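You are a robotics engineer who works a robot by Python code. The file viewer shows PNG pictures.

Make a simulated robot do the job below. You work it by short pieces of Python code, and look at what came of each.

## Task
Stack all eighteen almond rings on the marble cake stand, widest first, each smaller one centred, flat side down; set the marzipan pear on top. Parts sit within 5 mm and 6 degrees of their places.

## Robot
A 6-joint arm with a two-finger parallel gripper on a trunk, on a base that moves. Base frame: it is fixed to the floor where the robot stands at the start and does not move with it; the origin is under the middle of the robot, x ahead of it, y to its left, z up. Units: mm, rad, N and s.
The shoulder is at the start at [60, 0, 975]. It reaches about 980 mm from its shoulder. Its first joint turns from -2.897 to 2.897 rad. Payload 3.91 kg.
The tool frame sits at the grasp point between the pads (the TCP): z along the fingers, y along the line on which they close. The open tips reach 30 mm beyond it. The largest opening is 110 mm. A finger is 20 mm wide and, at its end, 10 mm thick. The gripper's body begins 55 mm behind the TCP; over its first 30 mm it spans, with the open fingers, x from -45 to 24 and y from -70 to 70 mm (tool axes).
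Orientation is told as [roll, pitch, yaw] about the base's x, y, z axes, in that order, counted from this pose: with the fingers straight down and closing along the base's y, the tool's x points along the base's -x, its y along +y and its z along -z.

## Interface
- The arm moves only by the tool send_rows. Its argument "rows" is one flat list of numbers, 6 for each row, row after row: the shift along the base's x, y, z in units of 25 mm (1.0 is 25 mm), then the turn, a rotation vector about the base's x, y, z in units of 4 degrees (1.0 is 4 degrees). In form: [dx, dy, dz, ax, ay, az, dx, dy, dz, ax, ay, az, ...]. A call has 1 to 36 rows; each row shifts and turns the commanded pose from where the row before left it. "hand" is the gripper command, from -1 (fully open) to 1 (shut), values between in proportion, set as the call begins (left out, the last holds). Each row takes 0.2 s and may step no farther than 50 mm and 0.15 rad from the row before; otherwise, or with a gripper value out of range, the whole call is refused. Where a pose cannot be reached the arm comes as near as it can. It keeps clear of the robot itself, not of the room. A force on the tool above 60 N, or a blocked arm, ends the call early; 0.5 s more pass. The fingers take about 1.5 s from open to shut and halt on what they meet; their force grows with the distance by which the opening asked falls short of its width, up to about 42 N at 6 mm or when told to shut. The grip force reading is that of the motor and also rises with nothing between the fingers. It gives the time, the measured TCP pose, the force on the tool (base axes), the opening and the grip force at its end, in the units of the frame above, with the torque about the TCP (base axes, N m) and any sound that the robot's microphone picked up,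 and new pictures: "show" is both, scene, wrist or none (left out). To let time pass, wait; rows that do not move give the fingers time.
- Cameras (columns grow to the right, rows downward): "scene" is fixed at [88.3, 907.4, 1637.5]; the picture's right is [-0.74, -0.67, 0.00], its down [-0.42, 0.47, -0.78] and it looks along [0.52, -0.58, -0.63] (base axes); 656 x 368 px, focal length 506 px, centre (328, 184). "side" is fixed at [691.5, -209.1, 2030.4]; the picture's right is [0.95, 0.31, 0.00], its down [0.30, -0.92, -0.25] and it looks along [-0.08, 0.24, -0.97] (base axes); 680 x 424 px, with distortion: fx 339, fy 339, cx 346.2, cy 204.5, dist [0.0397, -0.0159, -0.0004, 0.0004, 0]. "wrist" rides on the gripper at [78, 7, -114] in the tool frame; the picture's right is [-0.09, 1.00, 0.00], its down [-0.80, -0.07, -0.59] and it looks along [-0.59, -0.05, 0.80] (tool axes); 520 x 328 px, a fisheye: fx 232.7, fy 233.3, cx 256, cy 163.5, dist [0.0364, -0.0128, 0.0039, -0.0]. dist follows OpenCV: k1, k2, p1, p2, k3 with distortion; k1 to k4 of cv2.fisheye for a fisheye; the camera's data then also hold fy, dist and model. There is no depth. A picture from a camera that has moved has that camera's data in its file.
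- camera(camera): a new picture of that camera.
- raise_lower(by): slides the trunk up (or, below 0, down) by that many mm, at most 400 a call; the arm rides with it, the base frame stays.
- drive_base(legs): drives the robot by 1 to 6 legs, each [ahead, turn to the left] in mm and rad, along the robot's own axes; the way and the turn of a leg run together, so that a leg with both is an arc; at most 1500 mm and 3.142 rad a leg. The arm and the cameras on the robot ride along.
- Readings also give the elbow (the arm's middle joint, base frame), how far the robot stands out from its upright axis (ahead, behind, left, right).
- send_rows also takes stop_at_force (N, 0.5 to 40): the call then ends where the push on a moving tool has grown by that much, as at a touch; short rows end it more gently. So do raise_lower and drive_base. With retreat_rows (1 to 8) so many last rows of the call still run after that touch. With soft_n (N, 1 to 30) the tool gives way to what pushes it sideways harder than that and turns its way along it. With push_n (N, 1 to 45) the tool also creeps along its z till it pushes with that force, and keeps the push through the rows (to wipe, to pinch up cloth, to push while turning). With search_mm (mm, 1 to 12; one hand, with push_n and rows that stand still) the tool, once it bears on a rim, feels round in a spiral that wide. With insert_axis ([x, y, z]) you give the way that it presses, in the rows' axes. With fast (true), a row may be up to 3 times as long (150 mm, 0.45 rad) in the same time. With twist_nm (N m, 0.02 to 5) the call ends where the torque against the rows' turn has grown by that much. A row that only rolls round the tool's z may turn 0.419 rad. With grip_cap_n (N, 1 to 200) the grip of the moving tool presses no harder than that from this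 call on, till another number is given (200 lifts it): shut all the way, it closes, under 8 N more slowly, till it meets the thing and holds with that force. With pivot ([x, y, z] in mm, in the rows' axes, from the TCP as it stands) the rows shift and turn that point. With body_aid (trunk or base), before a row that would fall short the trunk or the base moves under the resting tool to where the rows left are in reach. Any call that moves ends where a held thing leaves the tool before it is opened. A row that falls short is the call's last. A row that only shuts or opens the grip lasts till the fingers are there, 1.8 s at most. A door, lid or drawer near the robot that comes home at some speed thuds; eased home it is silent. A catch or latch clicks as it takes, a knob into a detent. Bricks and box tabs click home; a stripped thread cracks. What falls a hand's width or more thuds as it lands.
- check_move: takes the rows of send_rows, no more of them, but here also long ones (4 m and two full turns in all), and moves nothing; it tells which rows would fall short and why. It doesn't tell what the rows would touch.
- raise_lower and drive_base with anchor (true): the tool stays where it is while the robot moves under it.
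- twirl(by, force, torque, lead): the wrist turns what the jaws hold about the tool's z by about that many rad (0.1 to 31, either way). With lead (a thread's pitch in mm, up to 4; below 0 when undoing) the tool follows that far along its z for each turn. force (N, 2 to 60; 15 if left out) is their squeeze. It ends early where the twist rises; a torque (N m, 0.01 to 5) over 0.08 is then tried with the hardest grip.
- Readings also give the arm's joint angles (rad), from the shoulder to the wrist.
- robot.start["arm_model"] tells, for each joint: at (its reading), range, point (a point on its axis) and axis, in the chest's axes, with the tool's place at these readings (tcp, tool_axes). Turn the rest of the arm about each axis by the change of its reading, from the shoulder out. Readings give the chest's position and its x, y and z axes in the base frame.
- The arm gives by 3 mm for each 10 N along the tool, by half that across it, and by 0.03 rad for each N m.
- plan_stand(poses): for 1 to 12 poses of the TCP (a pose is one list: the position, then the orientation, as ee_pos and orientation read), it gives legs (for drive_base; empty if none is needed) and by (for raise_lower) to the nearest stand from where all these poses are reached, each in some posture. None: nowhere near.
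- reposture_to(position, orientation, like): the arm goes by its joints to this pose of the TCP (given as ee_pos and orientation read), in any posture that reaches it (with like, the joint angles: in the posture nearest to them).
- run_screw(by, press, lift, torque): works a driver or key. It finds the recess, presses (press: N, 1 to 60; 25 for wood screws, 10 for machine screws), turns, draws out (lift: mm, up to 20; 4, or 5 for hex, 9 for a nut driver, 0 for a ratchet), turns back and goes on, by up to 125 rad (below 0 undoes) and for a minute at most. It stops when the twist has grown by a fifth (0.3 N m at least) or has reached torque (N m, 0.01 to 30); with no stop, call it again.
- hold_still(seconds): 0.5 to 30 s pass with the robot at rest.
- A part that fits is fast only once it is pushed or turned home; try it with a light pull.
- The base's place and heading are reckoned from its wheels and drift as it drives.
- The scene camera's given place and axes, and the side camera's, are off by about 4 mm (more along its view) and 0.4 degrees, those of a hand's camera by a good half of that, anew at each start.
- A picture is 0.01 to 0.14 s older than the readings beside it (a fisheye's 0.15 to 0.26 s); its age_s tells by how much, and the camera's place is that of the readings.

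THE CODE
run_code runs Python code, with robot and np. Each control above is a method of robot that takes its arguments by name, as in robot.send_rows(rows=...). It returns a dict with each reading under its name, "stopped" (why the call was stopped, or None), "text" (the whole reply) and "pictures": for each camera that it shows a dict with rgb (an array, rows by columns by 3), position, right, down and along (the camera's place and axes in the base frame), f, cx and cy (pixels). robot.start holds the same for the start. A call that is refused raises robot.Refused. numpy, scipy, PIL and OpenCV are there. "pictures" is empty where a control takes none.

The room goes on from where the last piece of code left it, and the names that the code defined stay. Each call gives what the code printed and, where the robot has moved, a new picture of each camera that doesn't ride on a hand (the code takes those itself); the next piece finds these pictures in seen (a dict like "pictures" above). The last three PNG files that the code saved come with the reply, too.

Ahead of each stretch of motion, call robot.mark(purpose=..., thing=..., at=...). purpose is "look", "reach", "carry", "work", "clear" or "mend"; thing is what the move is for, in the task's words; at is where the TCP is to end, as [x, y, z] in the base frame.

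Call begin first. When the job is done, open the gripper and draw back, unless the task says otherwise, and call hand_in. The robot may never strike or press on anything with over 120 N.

Request:
begin()

```text
The code runs in /workdir/runs/start0.
time: 0.0
ee_pos: [427.3, -48.8, 1106.0]
orientation: [0.0, -0.001, 0.0]
contact_force: [0.4, 0.1, 0.0]
moment: [0.01, 0.02, 0.02]
opening: 109.9
grip_force: 0.1
joint angles: [0.129, -0.086, 0.0, 1.934, 0.0, 1.293, -0.129]
elbow: [65.4, -0.9, 1375.6]
trunk travel left (down, up): [-400.0, 210.0]
robot x, y, heading: [2.1, 2.2, 0.006]
stands out: [472.0, 260.0, 263.0, 263.0]
chest position: [-1.0, 0.6, 974.7]
chest axes: [[1.0, 0.0, 0.0], [0.0, 1.0, 0.0], [0.0, 0.0, 1.0]]
at 0 s; pictures: scene, side
```

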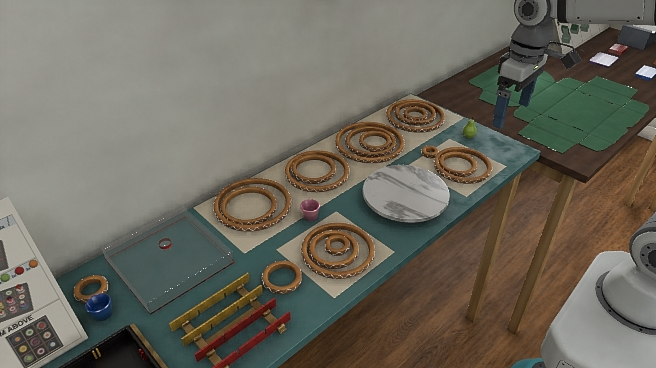

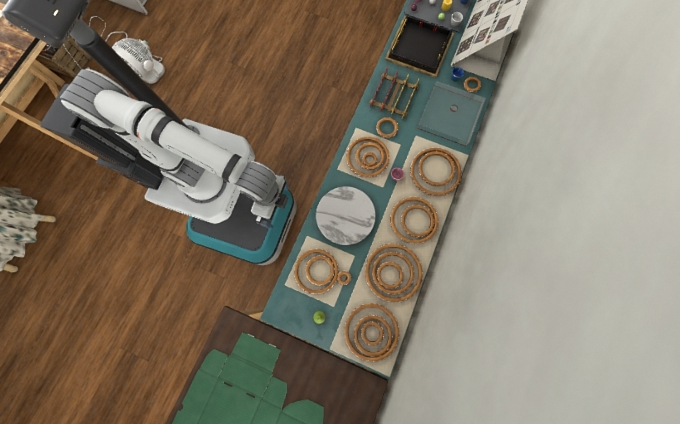

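```python
import cv2, json
from PIL import Image
print(robot.start.keys())
for k,v in robot.start.items():
    if k not in('pictures','text'): print(k,v)
for k,p in robot.start['pictures'].items():
    print(k,{a:b for a,b in p.items() if a!='rgb'})
def save(name,rgb,box=None,s=3):
    if box is not None: rgb=rgb[box[1]:box[3],box[0]:box[2]]
    Image.fromarray(cv2.resize(np.ascontiguousarray(rgb),None,fx=s,fy=s,interpolation=cv2.INTER_CUBIC)).save(name)
P=robot.start['pictures']
save('a.png',P['scene']['rgb'],(170,70,540,320),4)
save('b.png',P['side']['rgb'],(270,60,510,390),4)
w=robot.camera(camera='wrist')
print({a:b for a,b in w['pictures']['wrist'].items() if a!='rgb'})
save('c.png',w['pictures']['wrist']['rgb'],None,2.5)
```

```text
dict_keys(['stopped', 'text', 'time', 'ee_pos', 'orientation', 'contact_force', 'moment', 'opening', 'grip_force', 'joint angles', 'elbow', 'trunk travel left (down, up)', 'robot x, y, heading', 'stands out', 'chest position', 'chest axes', 'pictures', 'arm_model'])
stopped None
time 0.0
ee_pos [427.3, -48.8, 1106.0]
orientation [0.0, -0.001, 0.0]
contact_force [0.4, 0.1, 0.0]
moment [0.01, 0.02, 0.02]
opening 109.9
grip_force 0.1
joint angles [0.129, -0.086, 0.0, 1.934, 0.0, 1.293, -0.129]
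elbow [65.4, -0.9, 1375.6]
trunk travel left (down, up) [-400.0, 210.0]
robot x, y, heading [2.1, 2.2, 0.006]
stands out [472.0, 260.0, 263.0, 263.0]
chest position [-1.0, 0.6, 974.7]
chest axes [[1.0, 0.0, 0.0], [0.0, 1.0, 0.0], [0.0, 0.0, 1.0]]
arm_model {'at': [0.13003, -0.08535, 0.0, 1.9333, 0.0, 1.29364, -0.12985], 'range': [[-2.86234, 2.86234], [-1.46608, 2.05949], [0.0, 0.0], [0.03491, 2.56563], [-2.86234, 2.86234], [-2.00713, 2.00713], [-3.00197, 3.00197]], 'point': [[60.0, 0.0, -159.8], [60.0, 0.0, 0.2], [49.8, 1.3, 119.7], [63.5, -0.5, 401.9], [186.7, -16.6, 405.9], [426.6, -47.9, 337.0], [426.6, -47.9, 267.0]], 'axis': [[0.0, 0.0, -1.0], [0.1296, 0.9916, 0.0], [0.0, 0.0, 0.0], [0.1296, 0.9916, 0.0], [0.9537, -0.1246, -0.2736], [0.1296, 0.9916, -0.0001], [0.0, -0.0001, -1.0]], 'slides': [False, False, False, False, False, False, False], 'tcp': [426.6, -48.0, 132.0], 'tool_axes': [[-1.0, 0.0, 0.0], [0.0, 1.0, -0.0001], [0.0, -0.0001, -1.0]]}
scene {'position': array([  88.3,  907.4, 1637.5]), 'right': array([-0.7438, -0.6684,  0.    ]), 'down': array([-0.4185,  0.4657, -0.7797]), 'along': array([ 0.5211, -0.58  , -0.6261]), 'f': 505.5, 'cx': 328.0, 'cy': 184.0, 'age_s': 0.103}
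wrist {'position': array([ 349.5,  -41.4, 1219.9]), 'right': array([ 8.710e-02,  9.962e-01, -7.000e-04]), 'down': array([ 0.802 , -0.0697,  0.5933]), 'along': array([ 0.5911, -0.0523, -0.805 ]), 'f': 232.7, 'cx': 256.0, 'cy': 163.5, 'fy': 233.3, 'dist': array([ 0.0364, -0.0128,  0.0039, -0.    ]), 'model': 'fisheye', 'age_s': 0.229}
side {'position': array([ 691.5, -209.1, 2030.4]), 'right': array([0.9493, 0.3145, 0.    ]), 'down': array([ 0.3042, -0.9182, -0.2539]), 'along': array([-0.0799,  0.241 , -0.9672]), 'f': 339.0, 'cx': 346.2, 'cy': 204.5, 'fy': 339.0, 'dist': array([ 0.0397, -0.0159, -0.0004,  0.0004,  0.    ]), 'model': 'radial', 'age_s': 0.088}
{'position': array([ 349.5,  -41.4, 1219.9]), 'right': array([ 8.710e-02,  9.962e-01, -7.000e-04]), 'down': array([ 0.802 , -0.0697,  0.5933]), 'along': array([ 0.5911, -0.0523, -0.805 ]), 'f': 232.7, 'cx': 256.0, 'cy': 163.5, 'fy': 233.3, 'dist': array([ 0.0364, -0.0128,  0.0039, -0.    ]), 'model': 'fisheye', 'age_s': 0.229}
at 0 s; pictures: a.png, b.png, c.png
```

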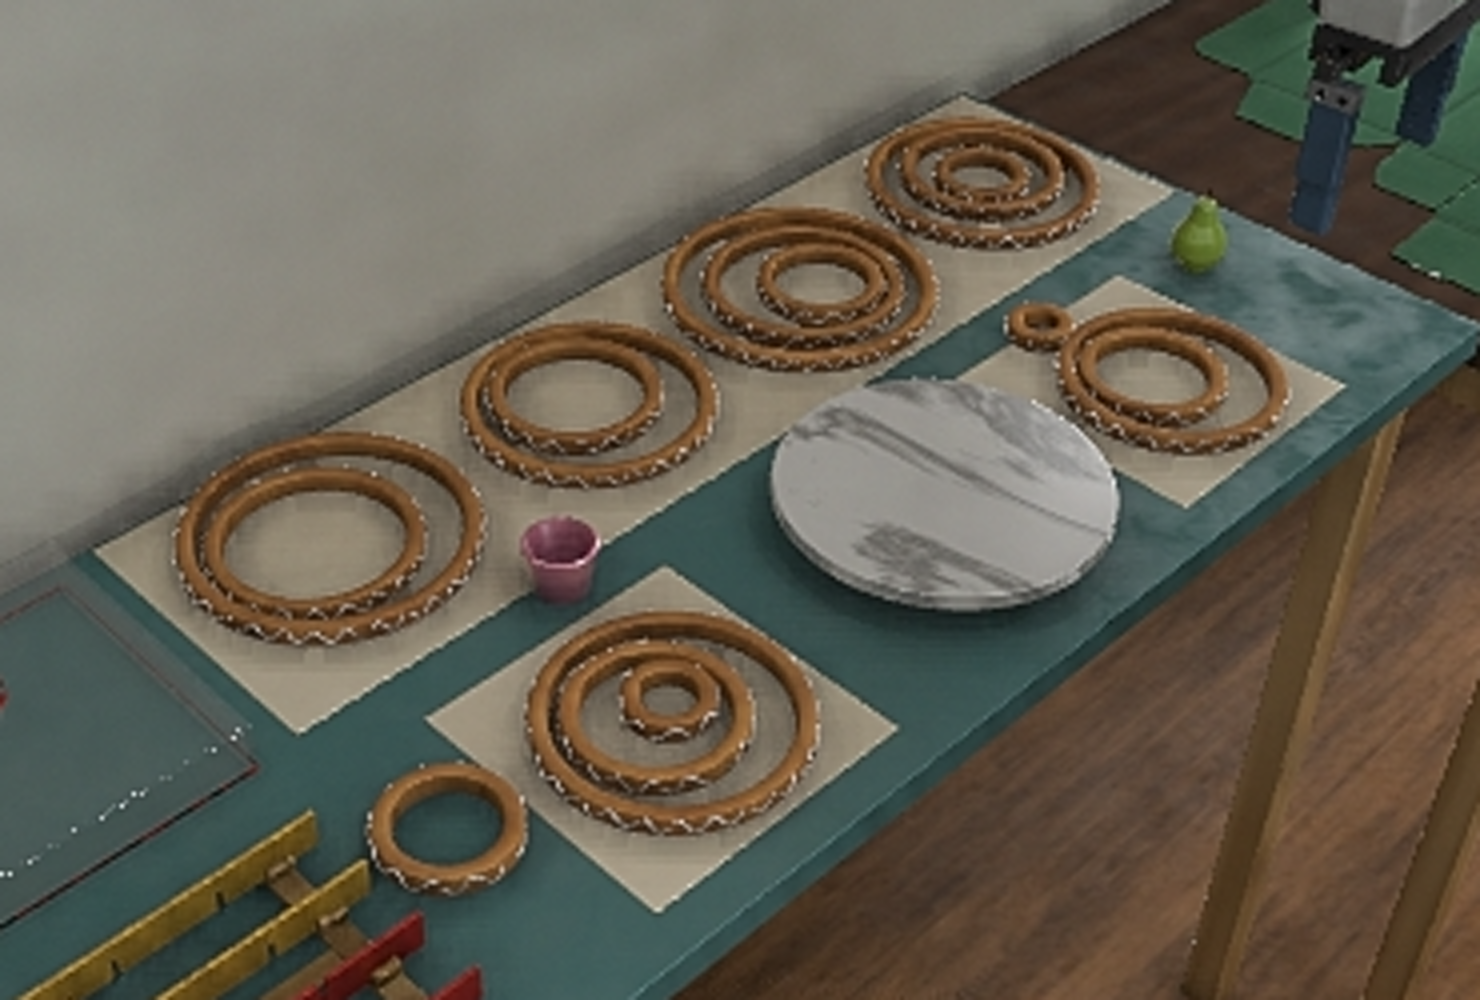

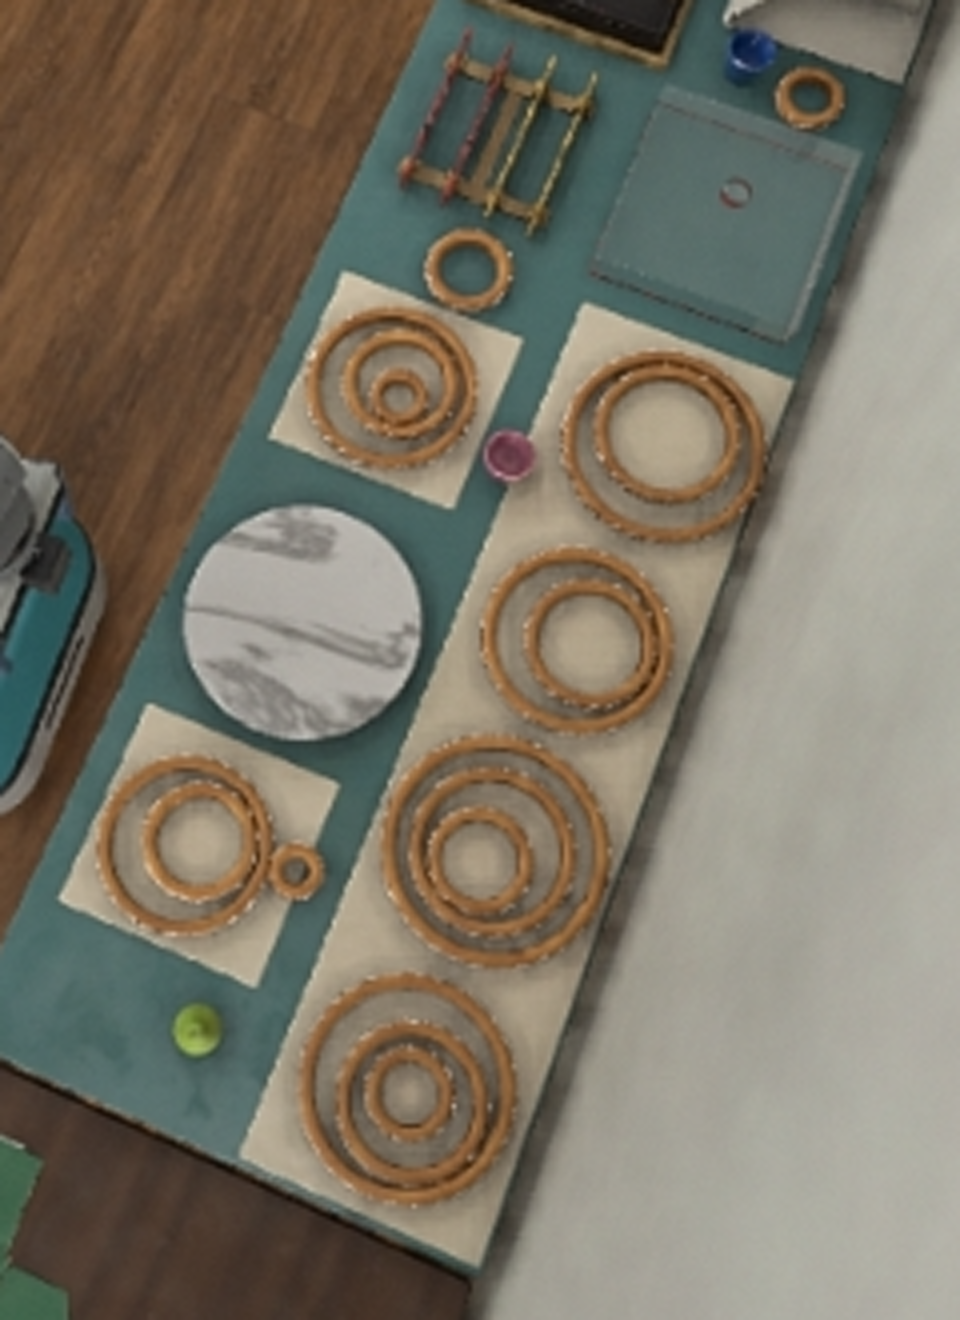

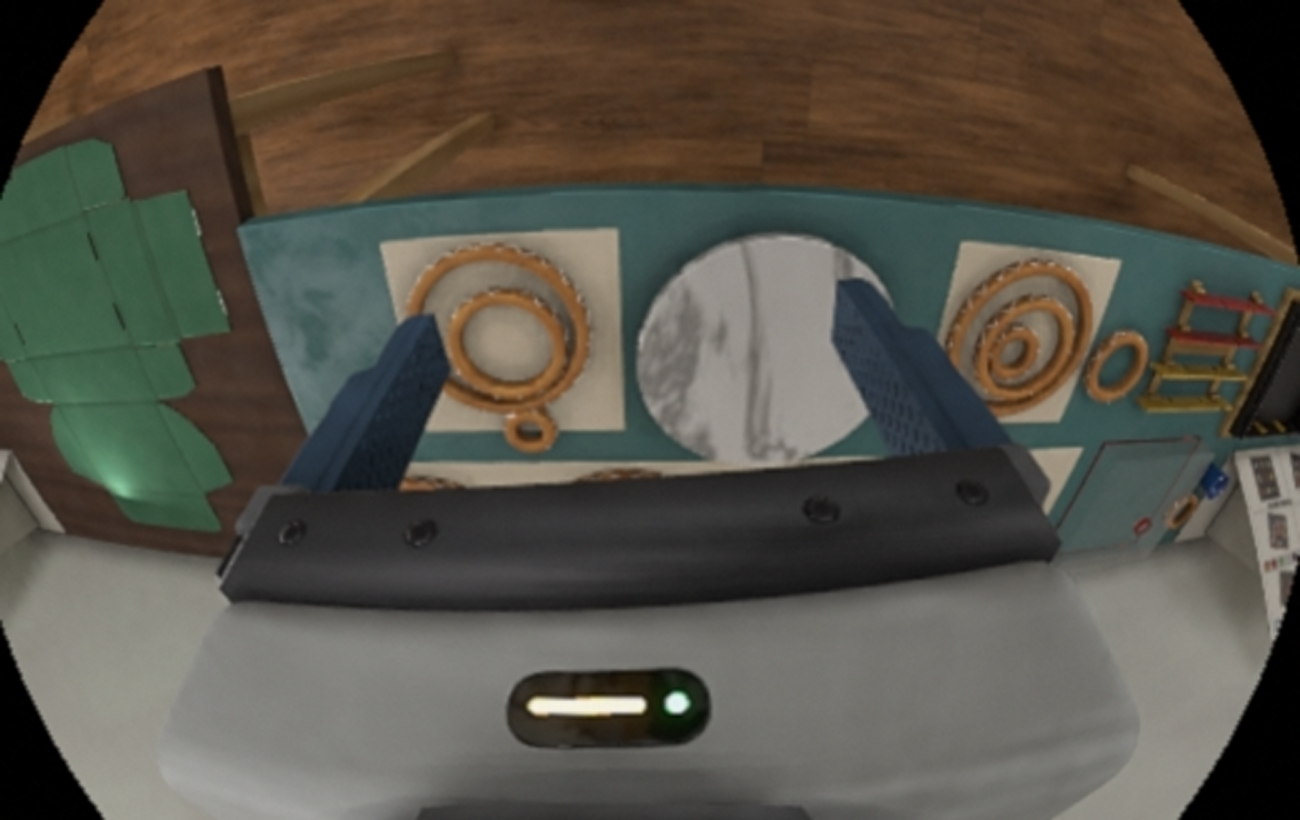

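```python
from scipy.optimize import least_squares
from scipy.spatial.transform import Rotation as Rot
def camR(c):
    R=np.array([c['right'],c['down'],c['along']],float)
    U,_,Vt=np.linalg.svd(R); return U@Vt
def proj(c,X):
    X=np.atleast_2d(np.asarray(X,float))
    q=(X-c['position'])@camR(c).T
    f=c['f'];fy=c.get('fy',f);m=c.get('model')
    if m=='fisheye':
        r=np.hypot(q[:,0],q[:,1]);th=np.arctan2(r,q[:,2]);k=c['dist']
        td=th*(1+k[0]*th**2+k[1]*th**4+k[2]*th**6+k[3]*th**8)
        s=td/np.maximum(r,1e-9);x=q[:,0]*s;y=q[:,1]*s
    else:
        x=q[:,0]/q[:,2];y=q[:,1]/q[:,2]
        if m=='radial':
            k1,k2,p1,p2,k3=c['dist'];r2=x*x+y*y;d=1+k1*r2+k2*r2**2+k3*r2**3
            x,y=x*d+2*p1*x*y+p2*(r2+2*x*x),y*d+p1*(r2+2*y*y)+2*p2*x*y
    return np.stack([c['cx']+f*x,c['cy']+fy*y],1)
def rays(c,uv):
    uv=np.atleast_2d(np.asarray(uv,float))
    f=c['f'];fy=c.get('fy',f);m=c.get('model')
    x=(uv[:,0]-c['cx'])/f;y=(uv[:,1]-c['cy'])/fy
    if m=='fisheye':
        td=np.hypot(x,y);th=td.copy();k=c['dist']
        for i in range(12): th=td/(1+k[0]*th**2+k[1]*th**4+k[2]*th**6+k[3]*th**8)
        s=np.sin(th)/np.maximum(td,1e-9);d=np.stack([x*s,y*s,np.cos(th)],1)
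    else:
        if m=='radial':
            k1,k2,p1,p2,k3=c['dist'];x0,y0=x.copy(),y.copy()
            for i in range(12):
                r2=x*x+y*y;dd=1+k1*r2+k2*r2**2+k3*r2**3
                x,y=(x0-2*p1*x*y-p2*(r2+2*x*x))/dd,(y0-p1*(r2+2*y*y)-2*p2*x*y)/dd
        d=np.stack([x,y,np.ones_like(x)],1);d/=np.linalg.norm(d,axis=1)[:,None]
    return d@camR(c)
def onz(c,uv,z):
    d=rays(c,uv);t=(z-c['position'][2])/d[:,2];return c['position']+d*t[:,None]
def tri(obs):
    A=np.zeros((3,3));b=np.zeros(3)
    for c,uv in obs:
        d=rays(c,uv)[0];M=np.eye(3)-np.outer(d,d);A+=M;b+=M@c['position']
    X=np.linalg.solve(A,b);return X,[np.round(proj(c,X)[0]-uv,1) for c,uv in obs]
SC,SD,W0=P['scene'],P['side'],w['pictures']['wrist']
fa=lambda u,v:np.array([170+(u+.5)/4-.5,70+(v+.5)/4-.5])
fb=lambda u,v:np.array([270+(u+.5)/4-.5,60+(v+.5)/4-.5])
fc=lambda u,v:np.array([(u+.5)/2.5-.5,(v+.5)/2.5-.5])
pts={'F_nl':((657,912),(341,270),(1121,260)),'F_nr':((898,728),(269,437),(961,241)),'F_fl':((425,718),(523,339),(1060,421)),'F_fr':((666,565),(453,508),None),
'E_nl':((1186,507),(147,704),(618,228)),'E_nr':((1346,385),(59,900),(380,242)),'E_fr':((1119,275),(257,987),None),'E_fl':(None,(339,781),(625,429)),
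'L_nl':((299,734),(581,303),(1083,447)),'L_fl':((94,551),(794,380),None),'L_nr':((1174,190),(240,1156),None),'L_fr':((962,95),(481,1268),None)}
for k,(a,b,c_) in pts.items():
    o=[]
    if a:o.append((SC,fa(*a)))
    if b:o.append((SD,fb(*b)))
    if c_:o.append((W0,fc(*c_)))
    X,e=tri(o);print(k,X.round(1),e, tri(o[:2])[0].round(1))
```

```text
F_nl [524.3 404.2 799.9] [array([-0.1,  0.8]), array([-0.1,  1.6]), array([2.2, 0.4])] [522.8 406.9 806.7]
F_nr [511.  214.5 799.1] [array([-0.6,  0.3]), array([-0.6,  1.6]), array([2.6, 0.3])] [509.8 218.3 804.5]
F_fl [714.8 389.8 800.4] [array([-0.6,  0.5]), array([-0.5,  1.3]), array([1.4, 0.5])] [713.2 391.8 805.7]
F_fr [697.5 204.  806.5] [array([-1.2, -0.3]), array([-0.8,  0.2])] [697.5 204.  806.5]
E_nl [487.9 -65.6 802.7] [array([-0.3, -0.5]), array([-0.8,  1.2]), array([ 2.8, -0.3])] [487.4 -61.6 804.2]
E_nr [ 472.8 -252.3  805.9] [array([-0.7, -0.9]), array([-1.3,  0.9]), array([ 2.6, -0.7])] [ 472.6 -249.4  804.5]
E_fr [ 661.3 -264.1  804.3] [array([-1.1, -0.1]), array([-0.9,  0.2])] [ 661.3 -264.1  804.3]
E_fl [675.5 -78.4 806.8] [array([-0.9,  1.5]), array([2.7, 0.6])] [675.5 -78.4 806.8]
L_nl [758.9 445.2 799.7] [array([-0.4,  0.5]), array([-0.3,  1.3]), array([1.3, 0.5])] [757.  446.9 804.9]
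L_fl [972.  430.7 805.4] [array([-1.2, -0.5]), array([-0.8,  0.4])] [972.  430.7 805.4]
L_nr [ 691.6 -395.5  805.8] [array([-1. , -0.1]), array([-0.9,  0.2])] [ 691.6 -395.5  805.8]
L_fr [ 905.7 -413.3  804.7] [array([-1.1, -0.2]), array([-1.1,  0.2])] [ 905.7 -413.3  804.7]
at 0 s; pictures: none, as the robot has not moved
```

```python
def grab(cam,n=1):
    ps=[robot.camera(camera=cam)['pictures'][cam] for i in range(n)]
    p=dict(ps[-1]);p['rgb']=np.mean([q['rgb'].astype(np.float32) for q in ps],0)
    if n>1: p['sd']=float(np.std(ps[0]['rgb'].astype(float)-ps[1]['rgb']))
    return p
SC=grab('scene',4);SD=grab('side',4);W0=grab('wrist',4)
print(SC['sd'],SD['sd'],W0['sd'])
def u8(a): return np.clip(a,0,255).astype(np.uint8)
def crop(rgb,box,s):
    return cv2.resize(u8(rgb[box[1]:box[3],box[0]:box[2]]),None,fx=s,fy=s,interpolation=cv2.INTER_CUBIC)
a=np.hstack([crop(SC['rgb'],(60,262,125,327),9),crop(SC['rgb'],(250,245,315,310),9)])
b=np.hstack([crop(SC['rgb'],(415,110,480,175),9),crop(SC['rgb'],(305,215,370,280),9)])
Image.fromarray(np.vstack([a,b])).save('a.png')
Image.fromarray(crop(SD['rgb'],(40,40,330,290),4)).save('b.png')
Image.fromarray(crop(SC['rgb'],(0,0,656,368),2.3)).save('c.png')
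```

```text
1.0818394007061485 1.1872623006828416 1.8646292050274298
at 0 s; pictures: a.png, b.png, c.png
```

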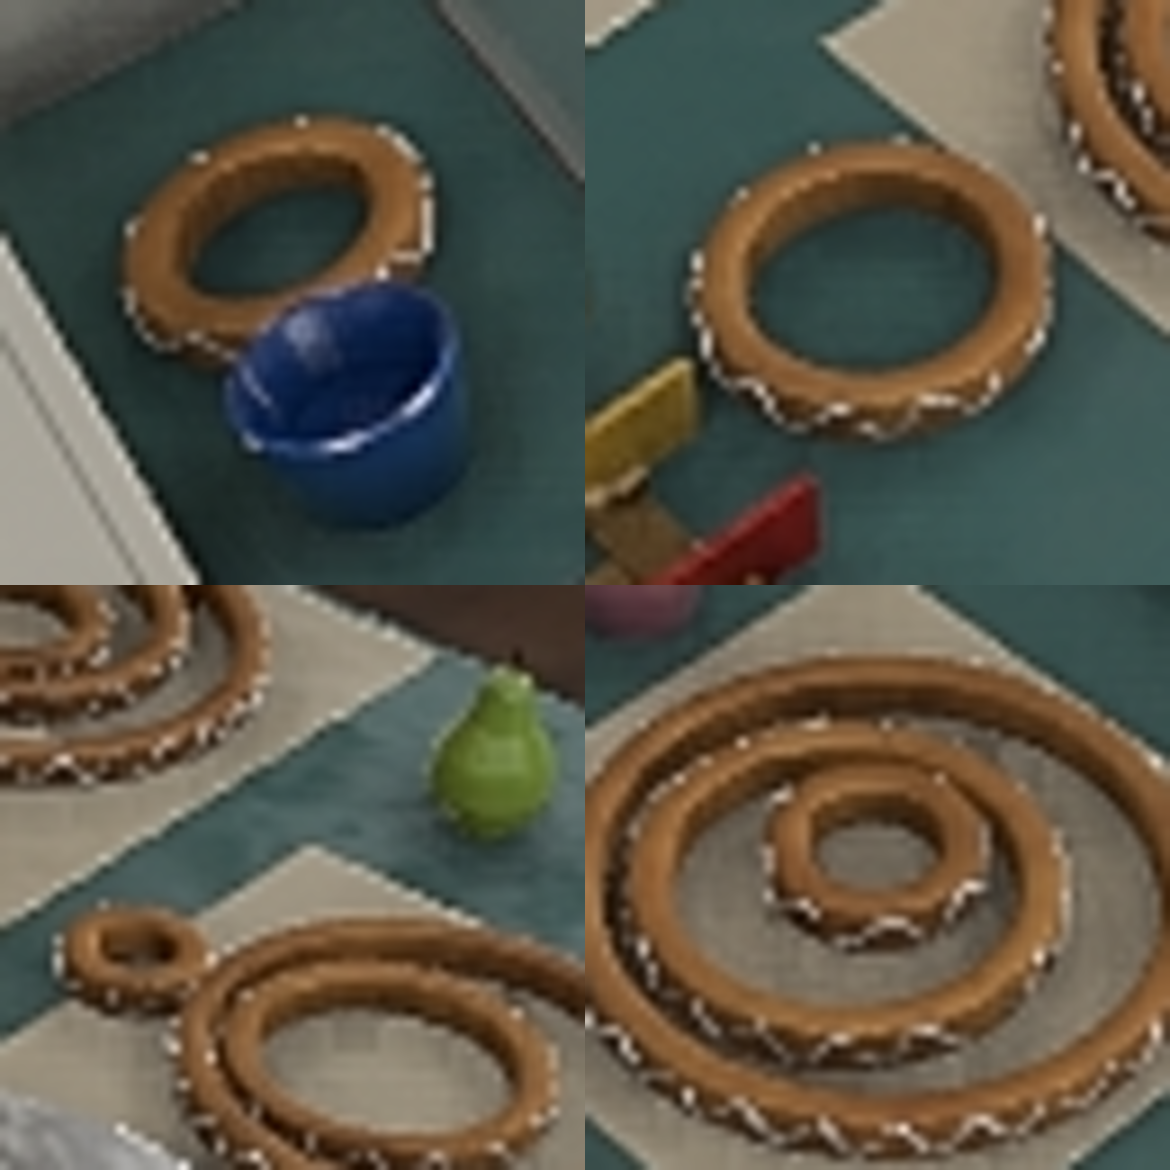

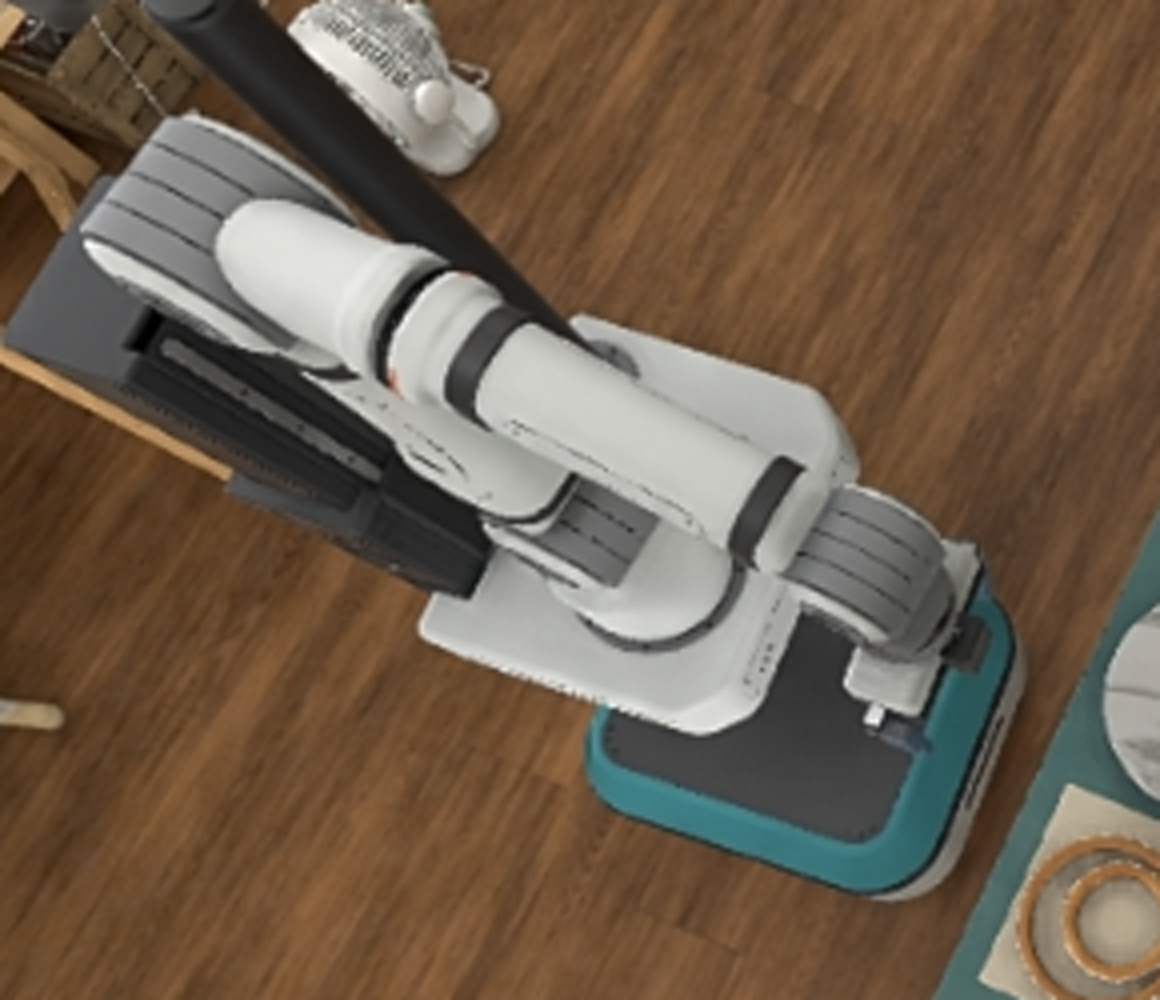

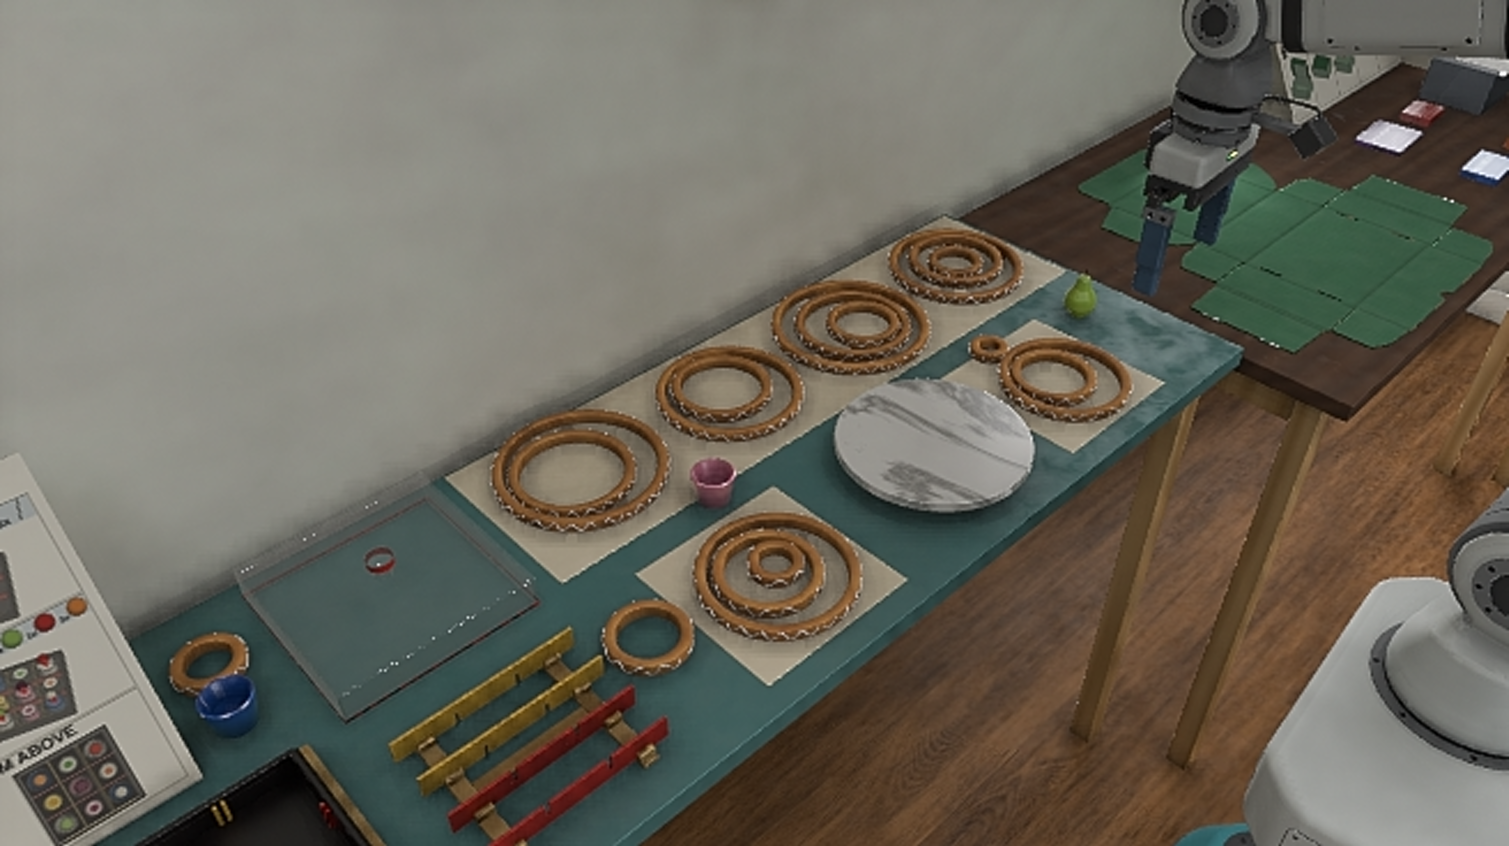

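```python
def adj(c,d):
    c=dict(c);R=camR(c)@Rot.from_rotvec(d[3:6]).as_matrix().T
    c['right'],c['down'],c['along']=R;c['position']=np.array(c['position'])+d[:3];return c
def subpix(c,uv,win=3):
    g=cv2.cvtColor(u8(c['rgb']),cv2.COLOR_RGB2GRAY)
    p=np.array([[uv]],np.float32);cv2.cornerSubPix(g,p,(win,win),(-1,-1),(3,30,.01));return p[0,0]
names=list(pts);obs=[]
for i,k in enumerate(names):
    for j,(f_,c) in enumerate(zip((fa,fb,fc),(SC,SD,W0))):
        if pts[k][j]: obs.append((i,j,f_(*pts[k][j])))
X0=np.array([tri([((SC,SD,W0)[j],uv) for i2,j,uv in obs if i2==i])[0] for i in range(len(names))])
def res(p):
    cs=[adj(c,p[6*j:6*j+6]) for j,c in enumerate((SC,SD,W0))];z=p[18];X=np.c_[p[19:].reshape(-1,2),np.full(len(names),z)]
    r=[(proj(cs[j],X[i])[0]+OFF-uv)/.35 for i,j,uv in obs]
    pr=[p[0:3]/4,p[3:6]/.007,p[6:9]/4,p[9:12]/.007,p[12:15]/2.4,p[15:18]/.0045]
    return np.concatenate(r+pr)
for OFF in (0,-.5):
    s=least_squares(res,np.r_[np.zeros(18),804,X0[:,:2].ravel()],x_scale='jac')
    print(OFF,s.cost,s.x[:18].reshape(3,6).round(4),s.x[18],np.sqrt(np.linalg.inv(s.jac.T@s.jac)[18,18]))
    print(s.x[19:].reshape(-1,2).round(1).tolist())
def chroma(rgb):
    r=rgb.astype(np.float32);return (r[...,0]-r[...,2])/(r.sum(-1)+10)
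a=np.clip(chroma(SC['rgb'])/.4,0,1)*255;b=np.clip(chroma(SD['rgb'])/.4,0,1)*255
Image.fromarray(crop(a,(170,70,540,320),3)).save('a.png');Image.fromarray(crop(b,(270,60,510,390),3)).save('b.png')
```

```text
0 8.797867620237382 [[-2.3793e+00 -2.7057e+00 -6.3050e-01  1.2000e-03 -1.7000e-03  3.0000e-03]
 [ 1.6960e-01 -3.0385e+00  1.9747e+00 -4.9000e-03 -4.0000e-04 -1.4000e-03]
 [ 7.9540e-01  2.0680e+00 -4.8390e-01  4.3000e-03  1.1000e-03 -3.2000e-03]] 799.0626702191772 3.416337254461775
[[525.9, 401.9], [511.8, 212.2], [716.1, 387.6], [700.8, 197.9], [489.2, -67.8], [474.5, -257.4], [664.3, -271.9], [678.4, -81.7], [760.2, 443.1], [976.6, 426.6], [695.1, -404.7], [910.6, -422.3]]
-0.5 8.678531509690336 [[-1.9748e+00 -2.7749e+00 -5.1500e-02  1.0000e-03 -2.6000e-03  4.1000e-03]
 [-2.9180e-01 -2.7784e+00  2.1394e+00 -3.8000e-03  7.0000e-04 -7.0000e-04]
 [ 8.1610e-01  1.9992e+00 -7.5150e-01  3.1000e-03  2.1000e-03 -3.4000e-03]] 799.4991979966519 3.4149599211915778
[[526.3, 402.0], [512.2, 212.4], [716.4, 387.9], [701.1, 198.2], [489.7, -67.5], [475.1, -257.0], [664.8, -271.4], [678.8, -81.2], [760.5, 443.5], [976.8, 427.0], [695.6, -404.0], [910.9, -421.4]]
at 0 s; pictures: a.png, b.png
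```

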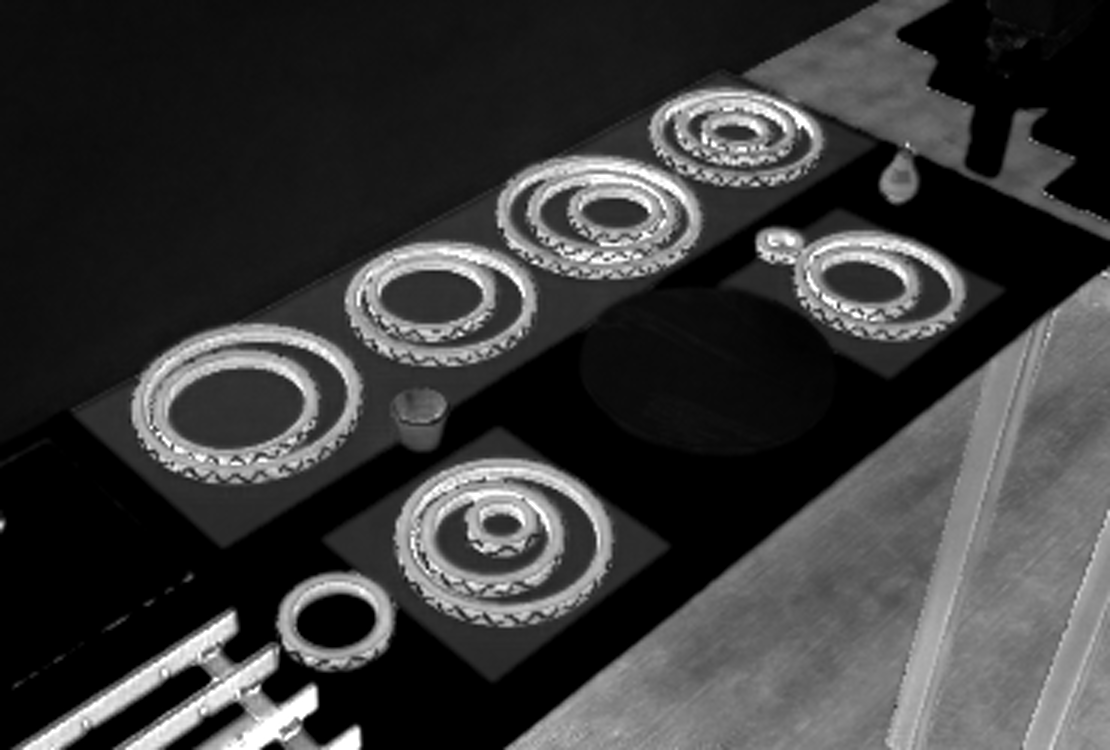

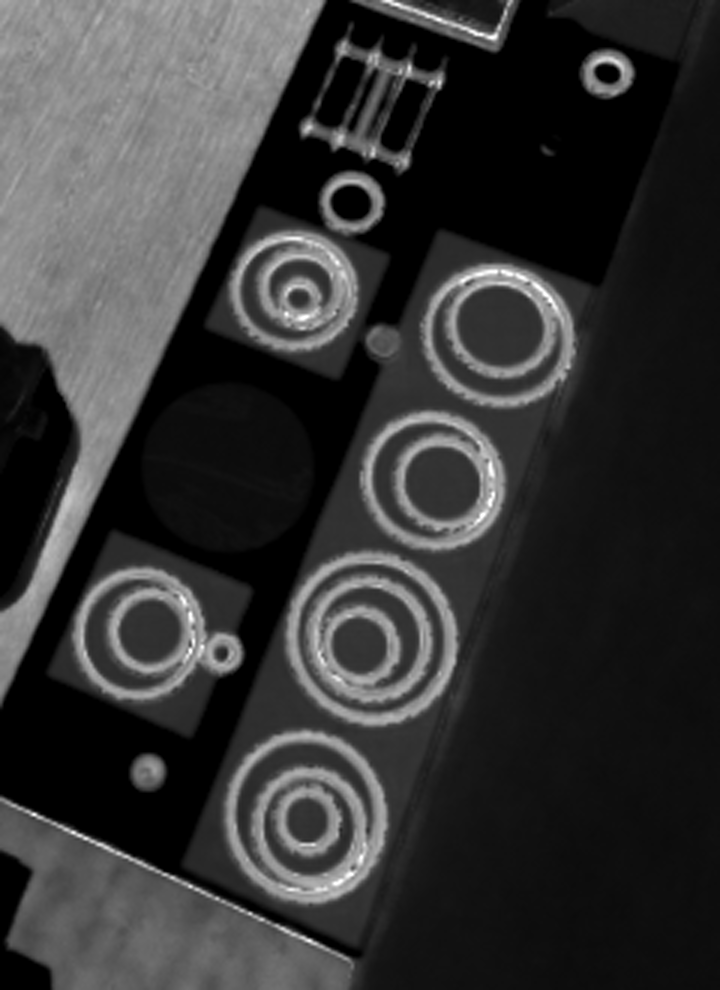

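```python
OFF=0
s=least_squares(res,np.r_[np.zeros(18),804,X0[:,:2].ravel()],x_scale='jac')
BA=s.x.copy();ZT=BA[18]
SCa,SDa,W0a=[adj(c,BA[6*j:6*j+6]) for j,c in enumerate((SC,SD,W0))]
ini={'A1':(408,1089,106),'A2':(413,1103,75),'A3':(410,1093,43),'B1':(496,850,113),'B2':(492,850,82),'B3':(478,860,53),'C1':(578,639,95),'C2':(591,643,63),'D1':(663,446,101),'D2':(667,433,71),
'E1':(185,845,88),'E2':(200,840,58),'S':(297,871,27),'F1':(392,386,84),'F2':(399,384,53),'F3':(400,396,28),'G':(469,268,44),'H':(809,97,33)}
R0={}
for k,(u,v,r) in ini.items():
    c=onz(SDa,fb(u,v),ZT+8)[0];e=onz(SDa,fb(u+r,v),ZT+8)[0];R0[k]=[c[0],c[1],np.linalg.norm(e-c)]
TS=np.linspace(0,1,11)
def prof(w_,h,t0=.45,p=2.2):
    return TS*h, w_/2*(1-np.clip((TS-t0)/(1-t0),0,.995)**p)**(1/p)
def mask(c,lo=.12,hi=.30): return np.clip((chroma(c['rgb'])-lo)/(hi-lo),0,1)
def sdist(c,D,ring,z0,w_,h,t0=.45):
    zs,hw=prof(w_,h,t0)
    t=(z0+zs[None,:]-c['position'][2])/D[:,2:3]
    x=c['position'][0]+D[:,0:1]*t-ring[0];y=c['position'][1]+D[:,1:2]*t-ring[1]
    return (np.abs(np.hypot(x,y)-(ring[2]-w_/2))-hw).min(1), t[:,0]/c['f']
def pix_for(c,rings,z0,mar=7):
    H,Wd=c['rgb'].shape[:2];uu,vv=np.meshgrid(np.arange(Wd),np.arange(H));uv=np.c_[uu.ravel(),vv.ravel()];D=rays(c,uv)
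    ok=D[:,2]<-.1;uv=uv[ok];D=D[ok]
    d=np.min([sdist(c,D,r,z0,14,14)[0] for r in rings],0);ok=d<mar
    return uv[ok],D[ok]
keys=list(R0)
cams=[SCa,SDa];PX=[pix_for(c,list(R0.values()),ZT) for c in cams];MS=[mask(c)[uv[:,1],uv[:,0]] for c,(uv,D) in zip(cams,PX)]
def model(c,D,rs,z0,w_,h):
    dd=[sdist(c,D,r,z0,w_,h) for r in rs];d=np.min([a for a,b in dd],0);return 1/(1+np.exp(np.clip(d/(.3*dd[0][1]),-30,30)))
def res2(p):
    rs=p[4:].reshape(-1,3)
    return np.concatenate([model(c,D,rs,p[0],p[1]+(p[3] if j else 0),p[2])-m for j,(c,(uv,D),m) in enumerate(zip(cams,PX,MS))])
import time;t=time.time()
s2=least_squares(res2,np.r_[ZT,14,14,0,np.array(list(R0.values())).ravel()],loss='soft_l1',f_scale=.3,max_nfev=12)
print(time.time()-t,s2.x[:4])
RG={k:s2.x[4+3*i:7+3*i] for i,k in enumerate(keys)}
order=sorted(RG,key=lambda k:-RG[k][2])
for k in order: print(k,RG[k].round(1),round(2*RG[k][2],1))
```

```text
165.38865518569946 [7.98825338e+02 7.81745543e+00 1.36625605e+01 4.68079139e-01]
B1 [828.4 -94.   97.9] 195.8
D1 [874.9 319.3  92.9] 185.8
A1 [ 812.1 -306.7   88.7] 177.4
C1 [847.  111.6  84.3] 168.5
F1 [609.9 296.   79.6] 159.1
E1 [ 565.6 -176.1   75.3] 150.5
B2 [826.8 -96.1  70.4] 140.9
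D2 [874.7 332.4  66.4] 132.8
A2 [ 820.6 -317.6   62. ] 124.0
C2 [859.6 112.2  57.4] 114.8
F2 [618.  301.6  52.9] 105.8
E2 [ 577.6 -169.    48.8] 97.6
B3 [ 818.4 -107.5   44.1] 88.3
G [645.3 437.5  39.4] 78.8
A3 [ 816.4 -311.6   34.7] 69.4
H [920.3 728.   29.7] 59.5
F3 [620.5 287.3  25.8] 51.5
S [ 665.1 -166.6   20.9] 41.7
at 0 s; pictures: none, as the robot has not moved
```

```python
from scipy.ndimage import map_coordinates, gaussian_filter
def samp(img,uv): return map_coordinates(img,[uv[...,1],uv[...,0]],order=1,mode='nearest')
def circ(c,r,z,a): return np.c_[c[0]+r*np.cos(a),c[1]+r*np.sin(a),np.full(len(a),z)]
def overlay(c,curves,box=None,s=3):
    H,Wd=c['rgb'].shape[:2];box=box or (0,0,Wd,H);im=crop(c['rgb'],box,s).copy()
    for X,col in curves:
        for u,v in proj(c,X):
            if abs(u)<3000 and abs(v)<3000: cv2.circle(im,(int(round((u-box[0]+.5)*s-.5)),int(round((v-box[1]+.5)*s-.5))),1,col,-1)
    return im
# stand rim by hand-picked points, top face
ea=[fa(*p) for p in [(771,475),(800,420),(860,388),(930,377),(1010,392),(1080,430),(1118,490),(1100,545),(1040,587),(960,597),(880,582),(800,535)]]
eb=[fb(*p) for p in [(183,622),(303,503),(423,622),(303,741),(218,538),(388,538),(388,707),(218,707)]]
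ec=[fc(*p) for p in [(637,360),(660,290),(715,246),(780,235),(840,252),(660,425),(705,458),(840,440)]]
def r3(p): return np.concatenate([np.linalg.norm(onz(c,e,p[2])[:,:2]-p[:2],axis=1)-p[3] for c,e in((SCa,ea),(SDa,eb),(W0a,ec))])
s3=least_squares(r3,[590,60,850,105]);print('stand',s3.x.round(1),s3.fun.round(1))
fc2=lambda u,v:np.array([(u+.5)/2.3-.5,(v+.5)/2.3-.5])
print('pear body',tri([(SCa,fa(1198,243)),(SDa,fb(197,1030))]))
print('pear top',tri([(SCa,fa(1208,196)),(SDa,fb(197,1033))]))
print('pink rim',tri([(SCa,fa(561,542)),(SDa,fb(511,455))]))
print('blue rim',tri([(SCa,fc2(226,696)),(SDa,fb(753,50))]))
print('table edge',onz(SDa,[fb(435,0),fb(180,565),fb(0,945)],ZT).round(0))
print('far edge',onz(SDa,[fb(480,1275),fb(800,380),fb(900,100)],ZT).round(0))
fd=lambda u,v:np.array([40+(u+.5)/4-.5,40+(v+.5)/4-.5])
print('platform',onz(SDa,[fd(425,630),fd(705,732),fd(760,700),fd(850,450),fd(820,390),fd(578,318)],815).round(0))
print('platform sc',onz(SCa,[fc2(1408,580),fc2(1380,592),fc2(1262,762),fc2(1255,795)],815).round(0))
print('legs',onz(SCa,[fc2(1085,738),fc2(1180,765)],0).round(0), onz(W0a,[fc(1130,172)],0).round(0))
```

```text
stand [601.9  44.5 828.  108.8] [ 0.2 -1.8 -1.7  0.9 -1.1 -1.4 -0.8 -2.2  0.1 -0.9 -2.  -1.2 -0.1  2.9
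  0.7  1.3  1.5  2.   1.6  1.  -1.   2.2  3.   0.  -2.6 -1.4  0.4  0.3]
pear body (array([ 628.43860945, -319.4089119 ,  819.60507569]), [array([0.2, 0. ]), array([ 0.2, -0. ])])
pear top (array([ 629.77153222, -318.81487416,  860.04194379]), [array([-0.4, -0. ]), array([-0.4,  0.1])])
pink rim (array([736.81696741, 253.56966384, 833.91989607]), [array([-0.3, -0.1]), array([-0.2,  0.1])])
blue rim (array([847.18280324, 742.02048366, 832.47162285]), [array([-0.3, -0.1]), array([-0.1,  0.1])])
table edge [[ 523.  726.  799.]
 [ 473.   65.  799.]
 [ 440. -309.  799.]]
far edge [[ 912. -428.  799.]
 [ 983.  428.  799.]
 [1008.  758.  799.]]
platform [[-119. -120.  815.]
 [ 163. -128.  815.]
 [ 198.  -85.  815.]
 [ 183.  169.  815.]
 [ 132.  218.  815.]
 [-121.  214.  815.]]
platform sc [[143. -97. 815.]
 [158. -63. 815.]
 [162. 197. 815.]
 [153. 231. 815.]]
legs [[ 478. -351.    0.]
 [ 335. -408.    0.]] [[ 611. 1197.    0.]]
at 0 s; pictures: none, as the robot has not moved
```

```python
robot.mark(purpose='reach',thing='widest almond ring',at=[587,-49,1106])
r=robot.drive_base(legs=[[160,0]])
print(r['text'])
W1=grab('wrist',2);ST1=r
Image.fromarray(crop(W1['rgb'],(0,0,520,328),2.5)).save('a.png')
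print({a:b for a,b in W1.items() if a!='rgb'})
```

```text
time: 1.8
ee_pos: [582.4, -48.4, 1106.8]
orientation: [0.0, -0.001, 0.0]
contact_force: [0.7, -0.2, -1.4]
moment: [-0.03, 0.0, 0.03]
opening: 109.9
grip_force: 0.2
joint angles: [0.129, -0.086, 0.0, 1.934, 0.0, 1.293, -0.129]
elbow: [219.8, -0.8, 1377.0]
trunk travel left (down, up): [-400.0, 210.0]
robot x, y, heading: [152.5, 0.9, -0.004]
stands out: [472.0, 260.0, 263.0, 263.0]
chest position: [156.3, -0.7, 974.6]
chest axes: [[1.0, -0.0008, -0.0003], [0.0008, 1.0, 0.0], [0.0003, 0.0, 1.0]]
{'position': array([ 504.3,  -41.2, 1219.1]), 'right': array([ 8.860e-02,  9.961e-01, -2.000e-04]), 'down': array([ 0.8013, -0.0711,  0.594 ]), 'along': array([ 0.5917, -0.0527, -0.8045]), 'f': 232.7, 'cx': 256.0, 'cy': 163.5, 'fy': 233.3, 'dist': array([ 0.0364, -0.0128,  0.0039, -0.    ]), 'model': 'fisheye', 'age_s': 0.252, 'sd': 3.526104764746163}
at 2 s; pictures: scene, side, a.png
```

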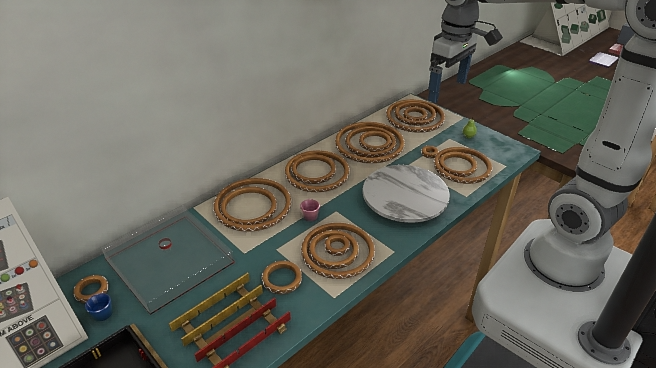

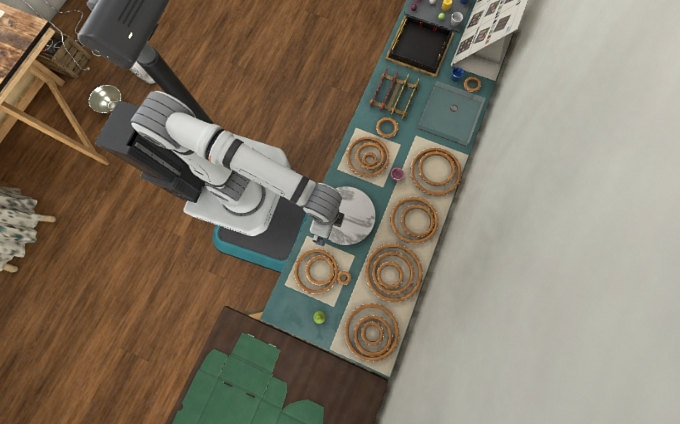

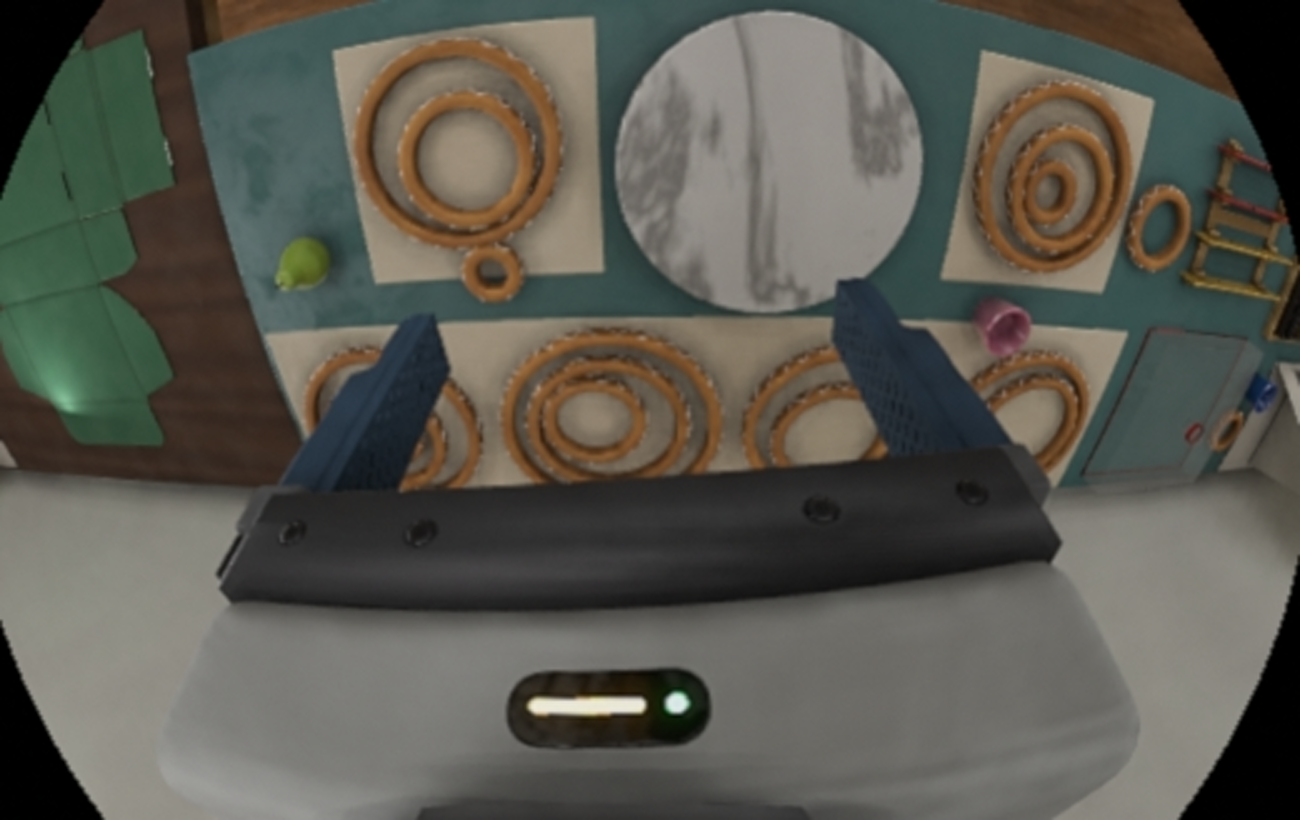

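```python
def grabw(n=2):
    rs=[robot.camera(camera='wrist') for i in range(n+1)][1:]
    p=dict(rs[-1]['pictures']['wrist']);p['rgb']=np.mean([q['pictures']['wrist']['rgb'].astype(np.float32) for q in rs],0)
    p['rd']={k:v for k,v in rs[-1].items() if k not in('pictures',)}
    return p
W1=grabw();print(W1['rd']['text'],W1['position'])
R_DOWN=np.diag([-1.,1,-1])
def Rtool(o): return Rot.from_euler('xyz',o).as_matrix()@R_DOWN
def tool2base(pos,o,X): return np.asarray(pos)+np.atleast_2d(X)@Rtool(o).T
def fingers(op):
    L=[]
    for sg in(-1,1):
        for x in(-10,10):
            L+= [[x,sg*op/2,z] for z in np.arange(-10,30.1,2)]
            L+= [[x,sg*(op/2+10),z] for z in np.arange(10,30.1,2)]
            L+= [[x,sg*(op/2+d),30] for d in np.arange(0,10,2)]
        L+=[[x,sg*op/2,30] for x in np.arange(-10,10,2)]
    return np.array(L,float)
F=tool2base(ST1['ee_pos'],ST1['orientation'],fingers(110))
a=np.hstack([overlay(W1,[(F,(255,0,0))],(130,105,200,175),9),overlay(W1,[(F,(255,0,0))],(315,100,385,170),9)])
Image.fromarray(a).save('a.png')
print(Rtool([0,-.001,0]).T@(W1['position']-ST1['ee_pos']))
```

```text
taken [ 504.3  -41.2 1219.1]
[  77.98766097    7.2        -112.37804384]
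at 2 s; pictures: a.png
```

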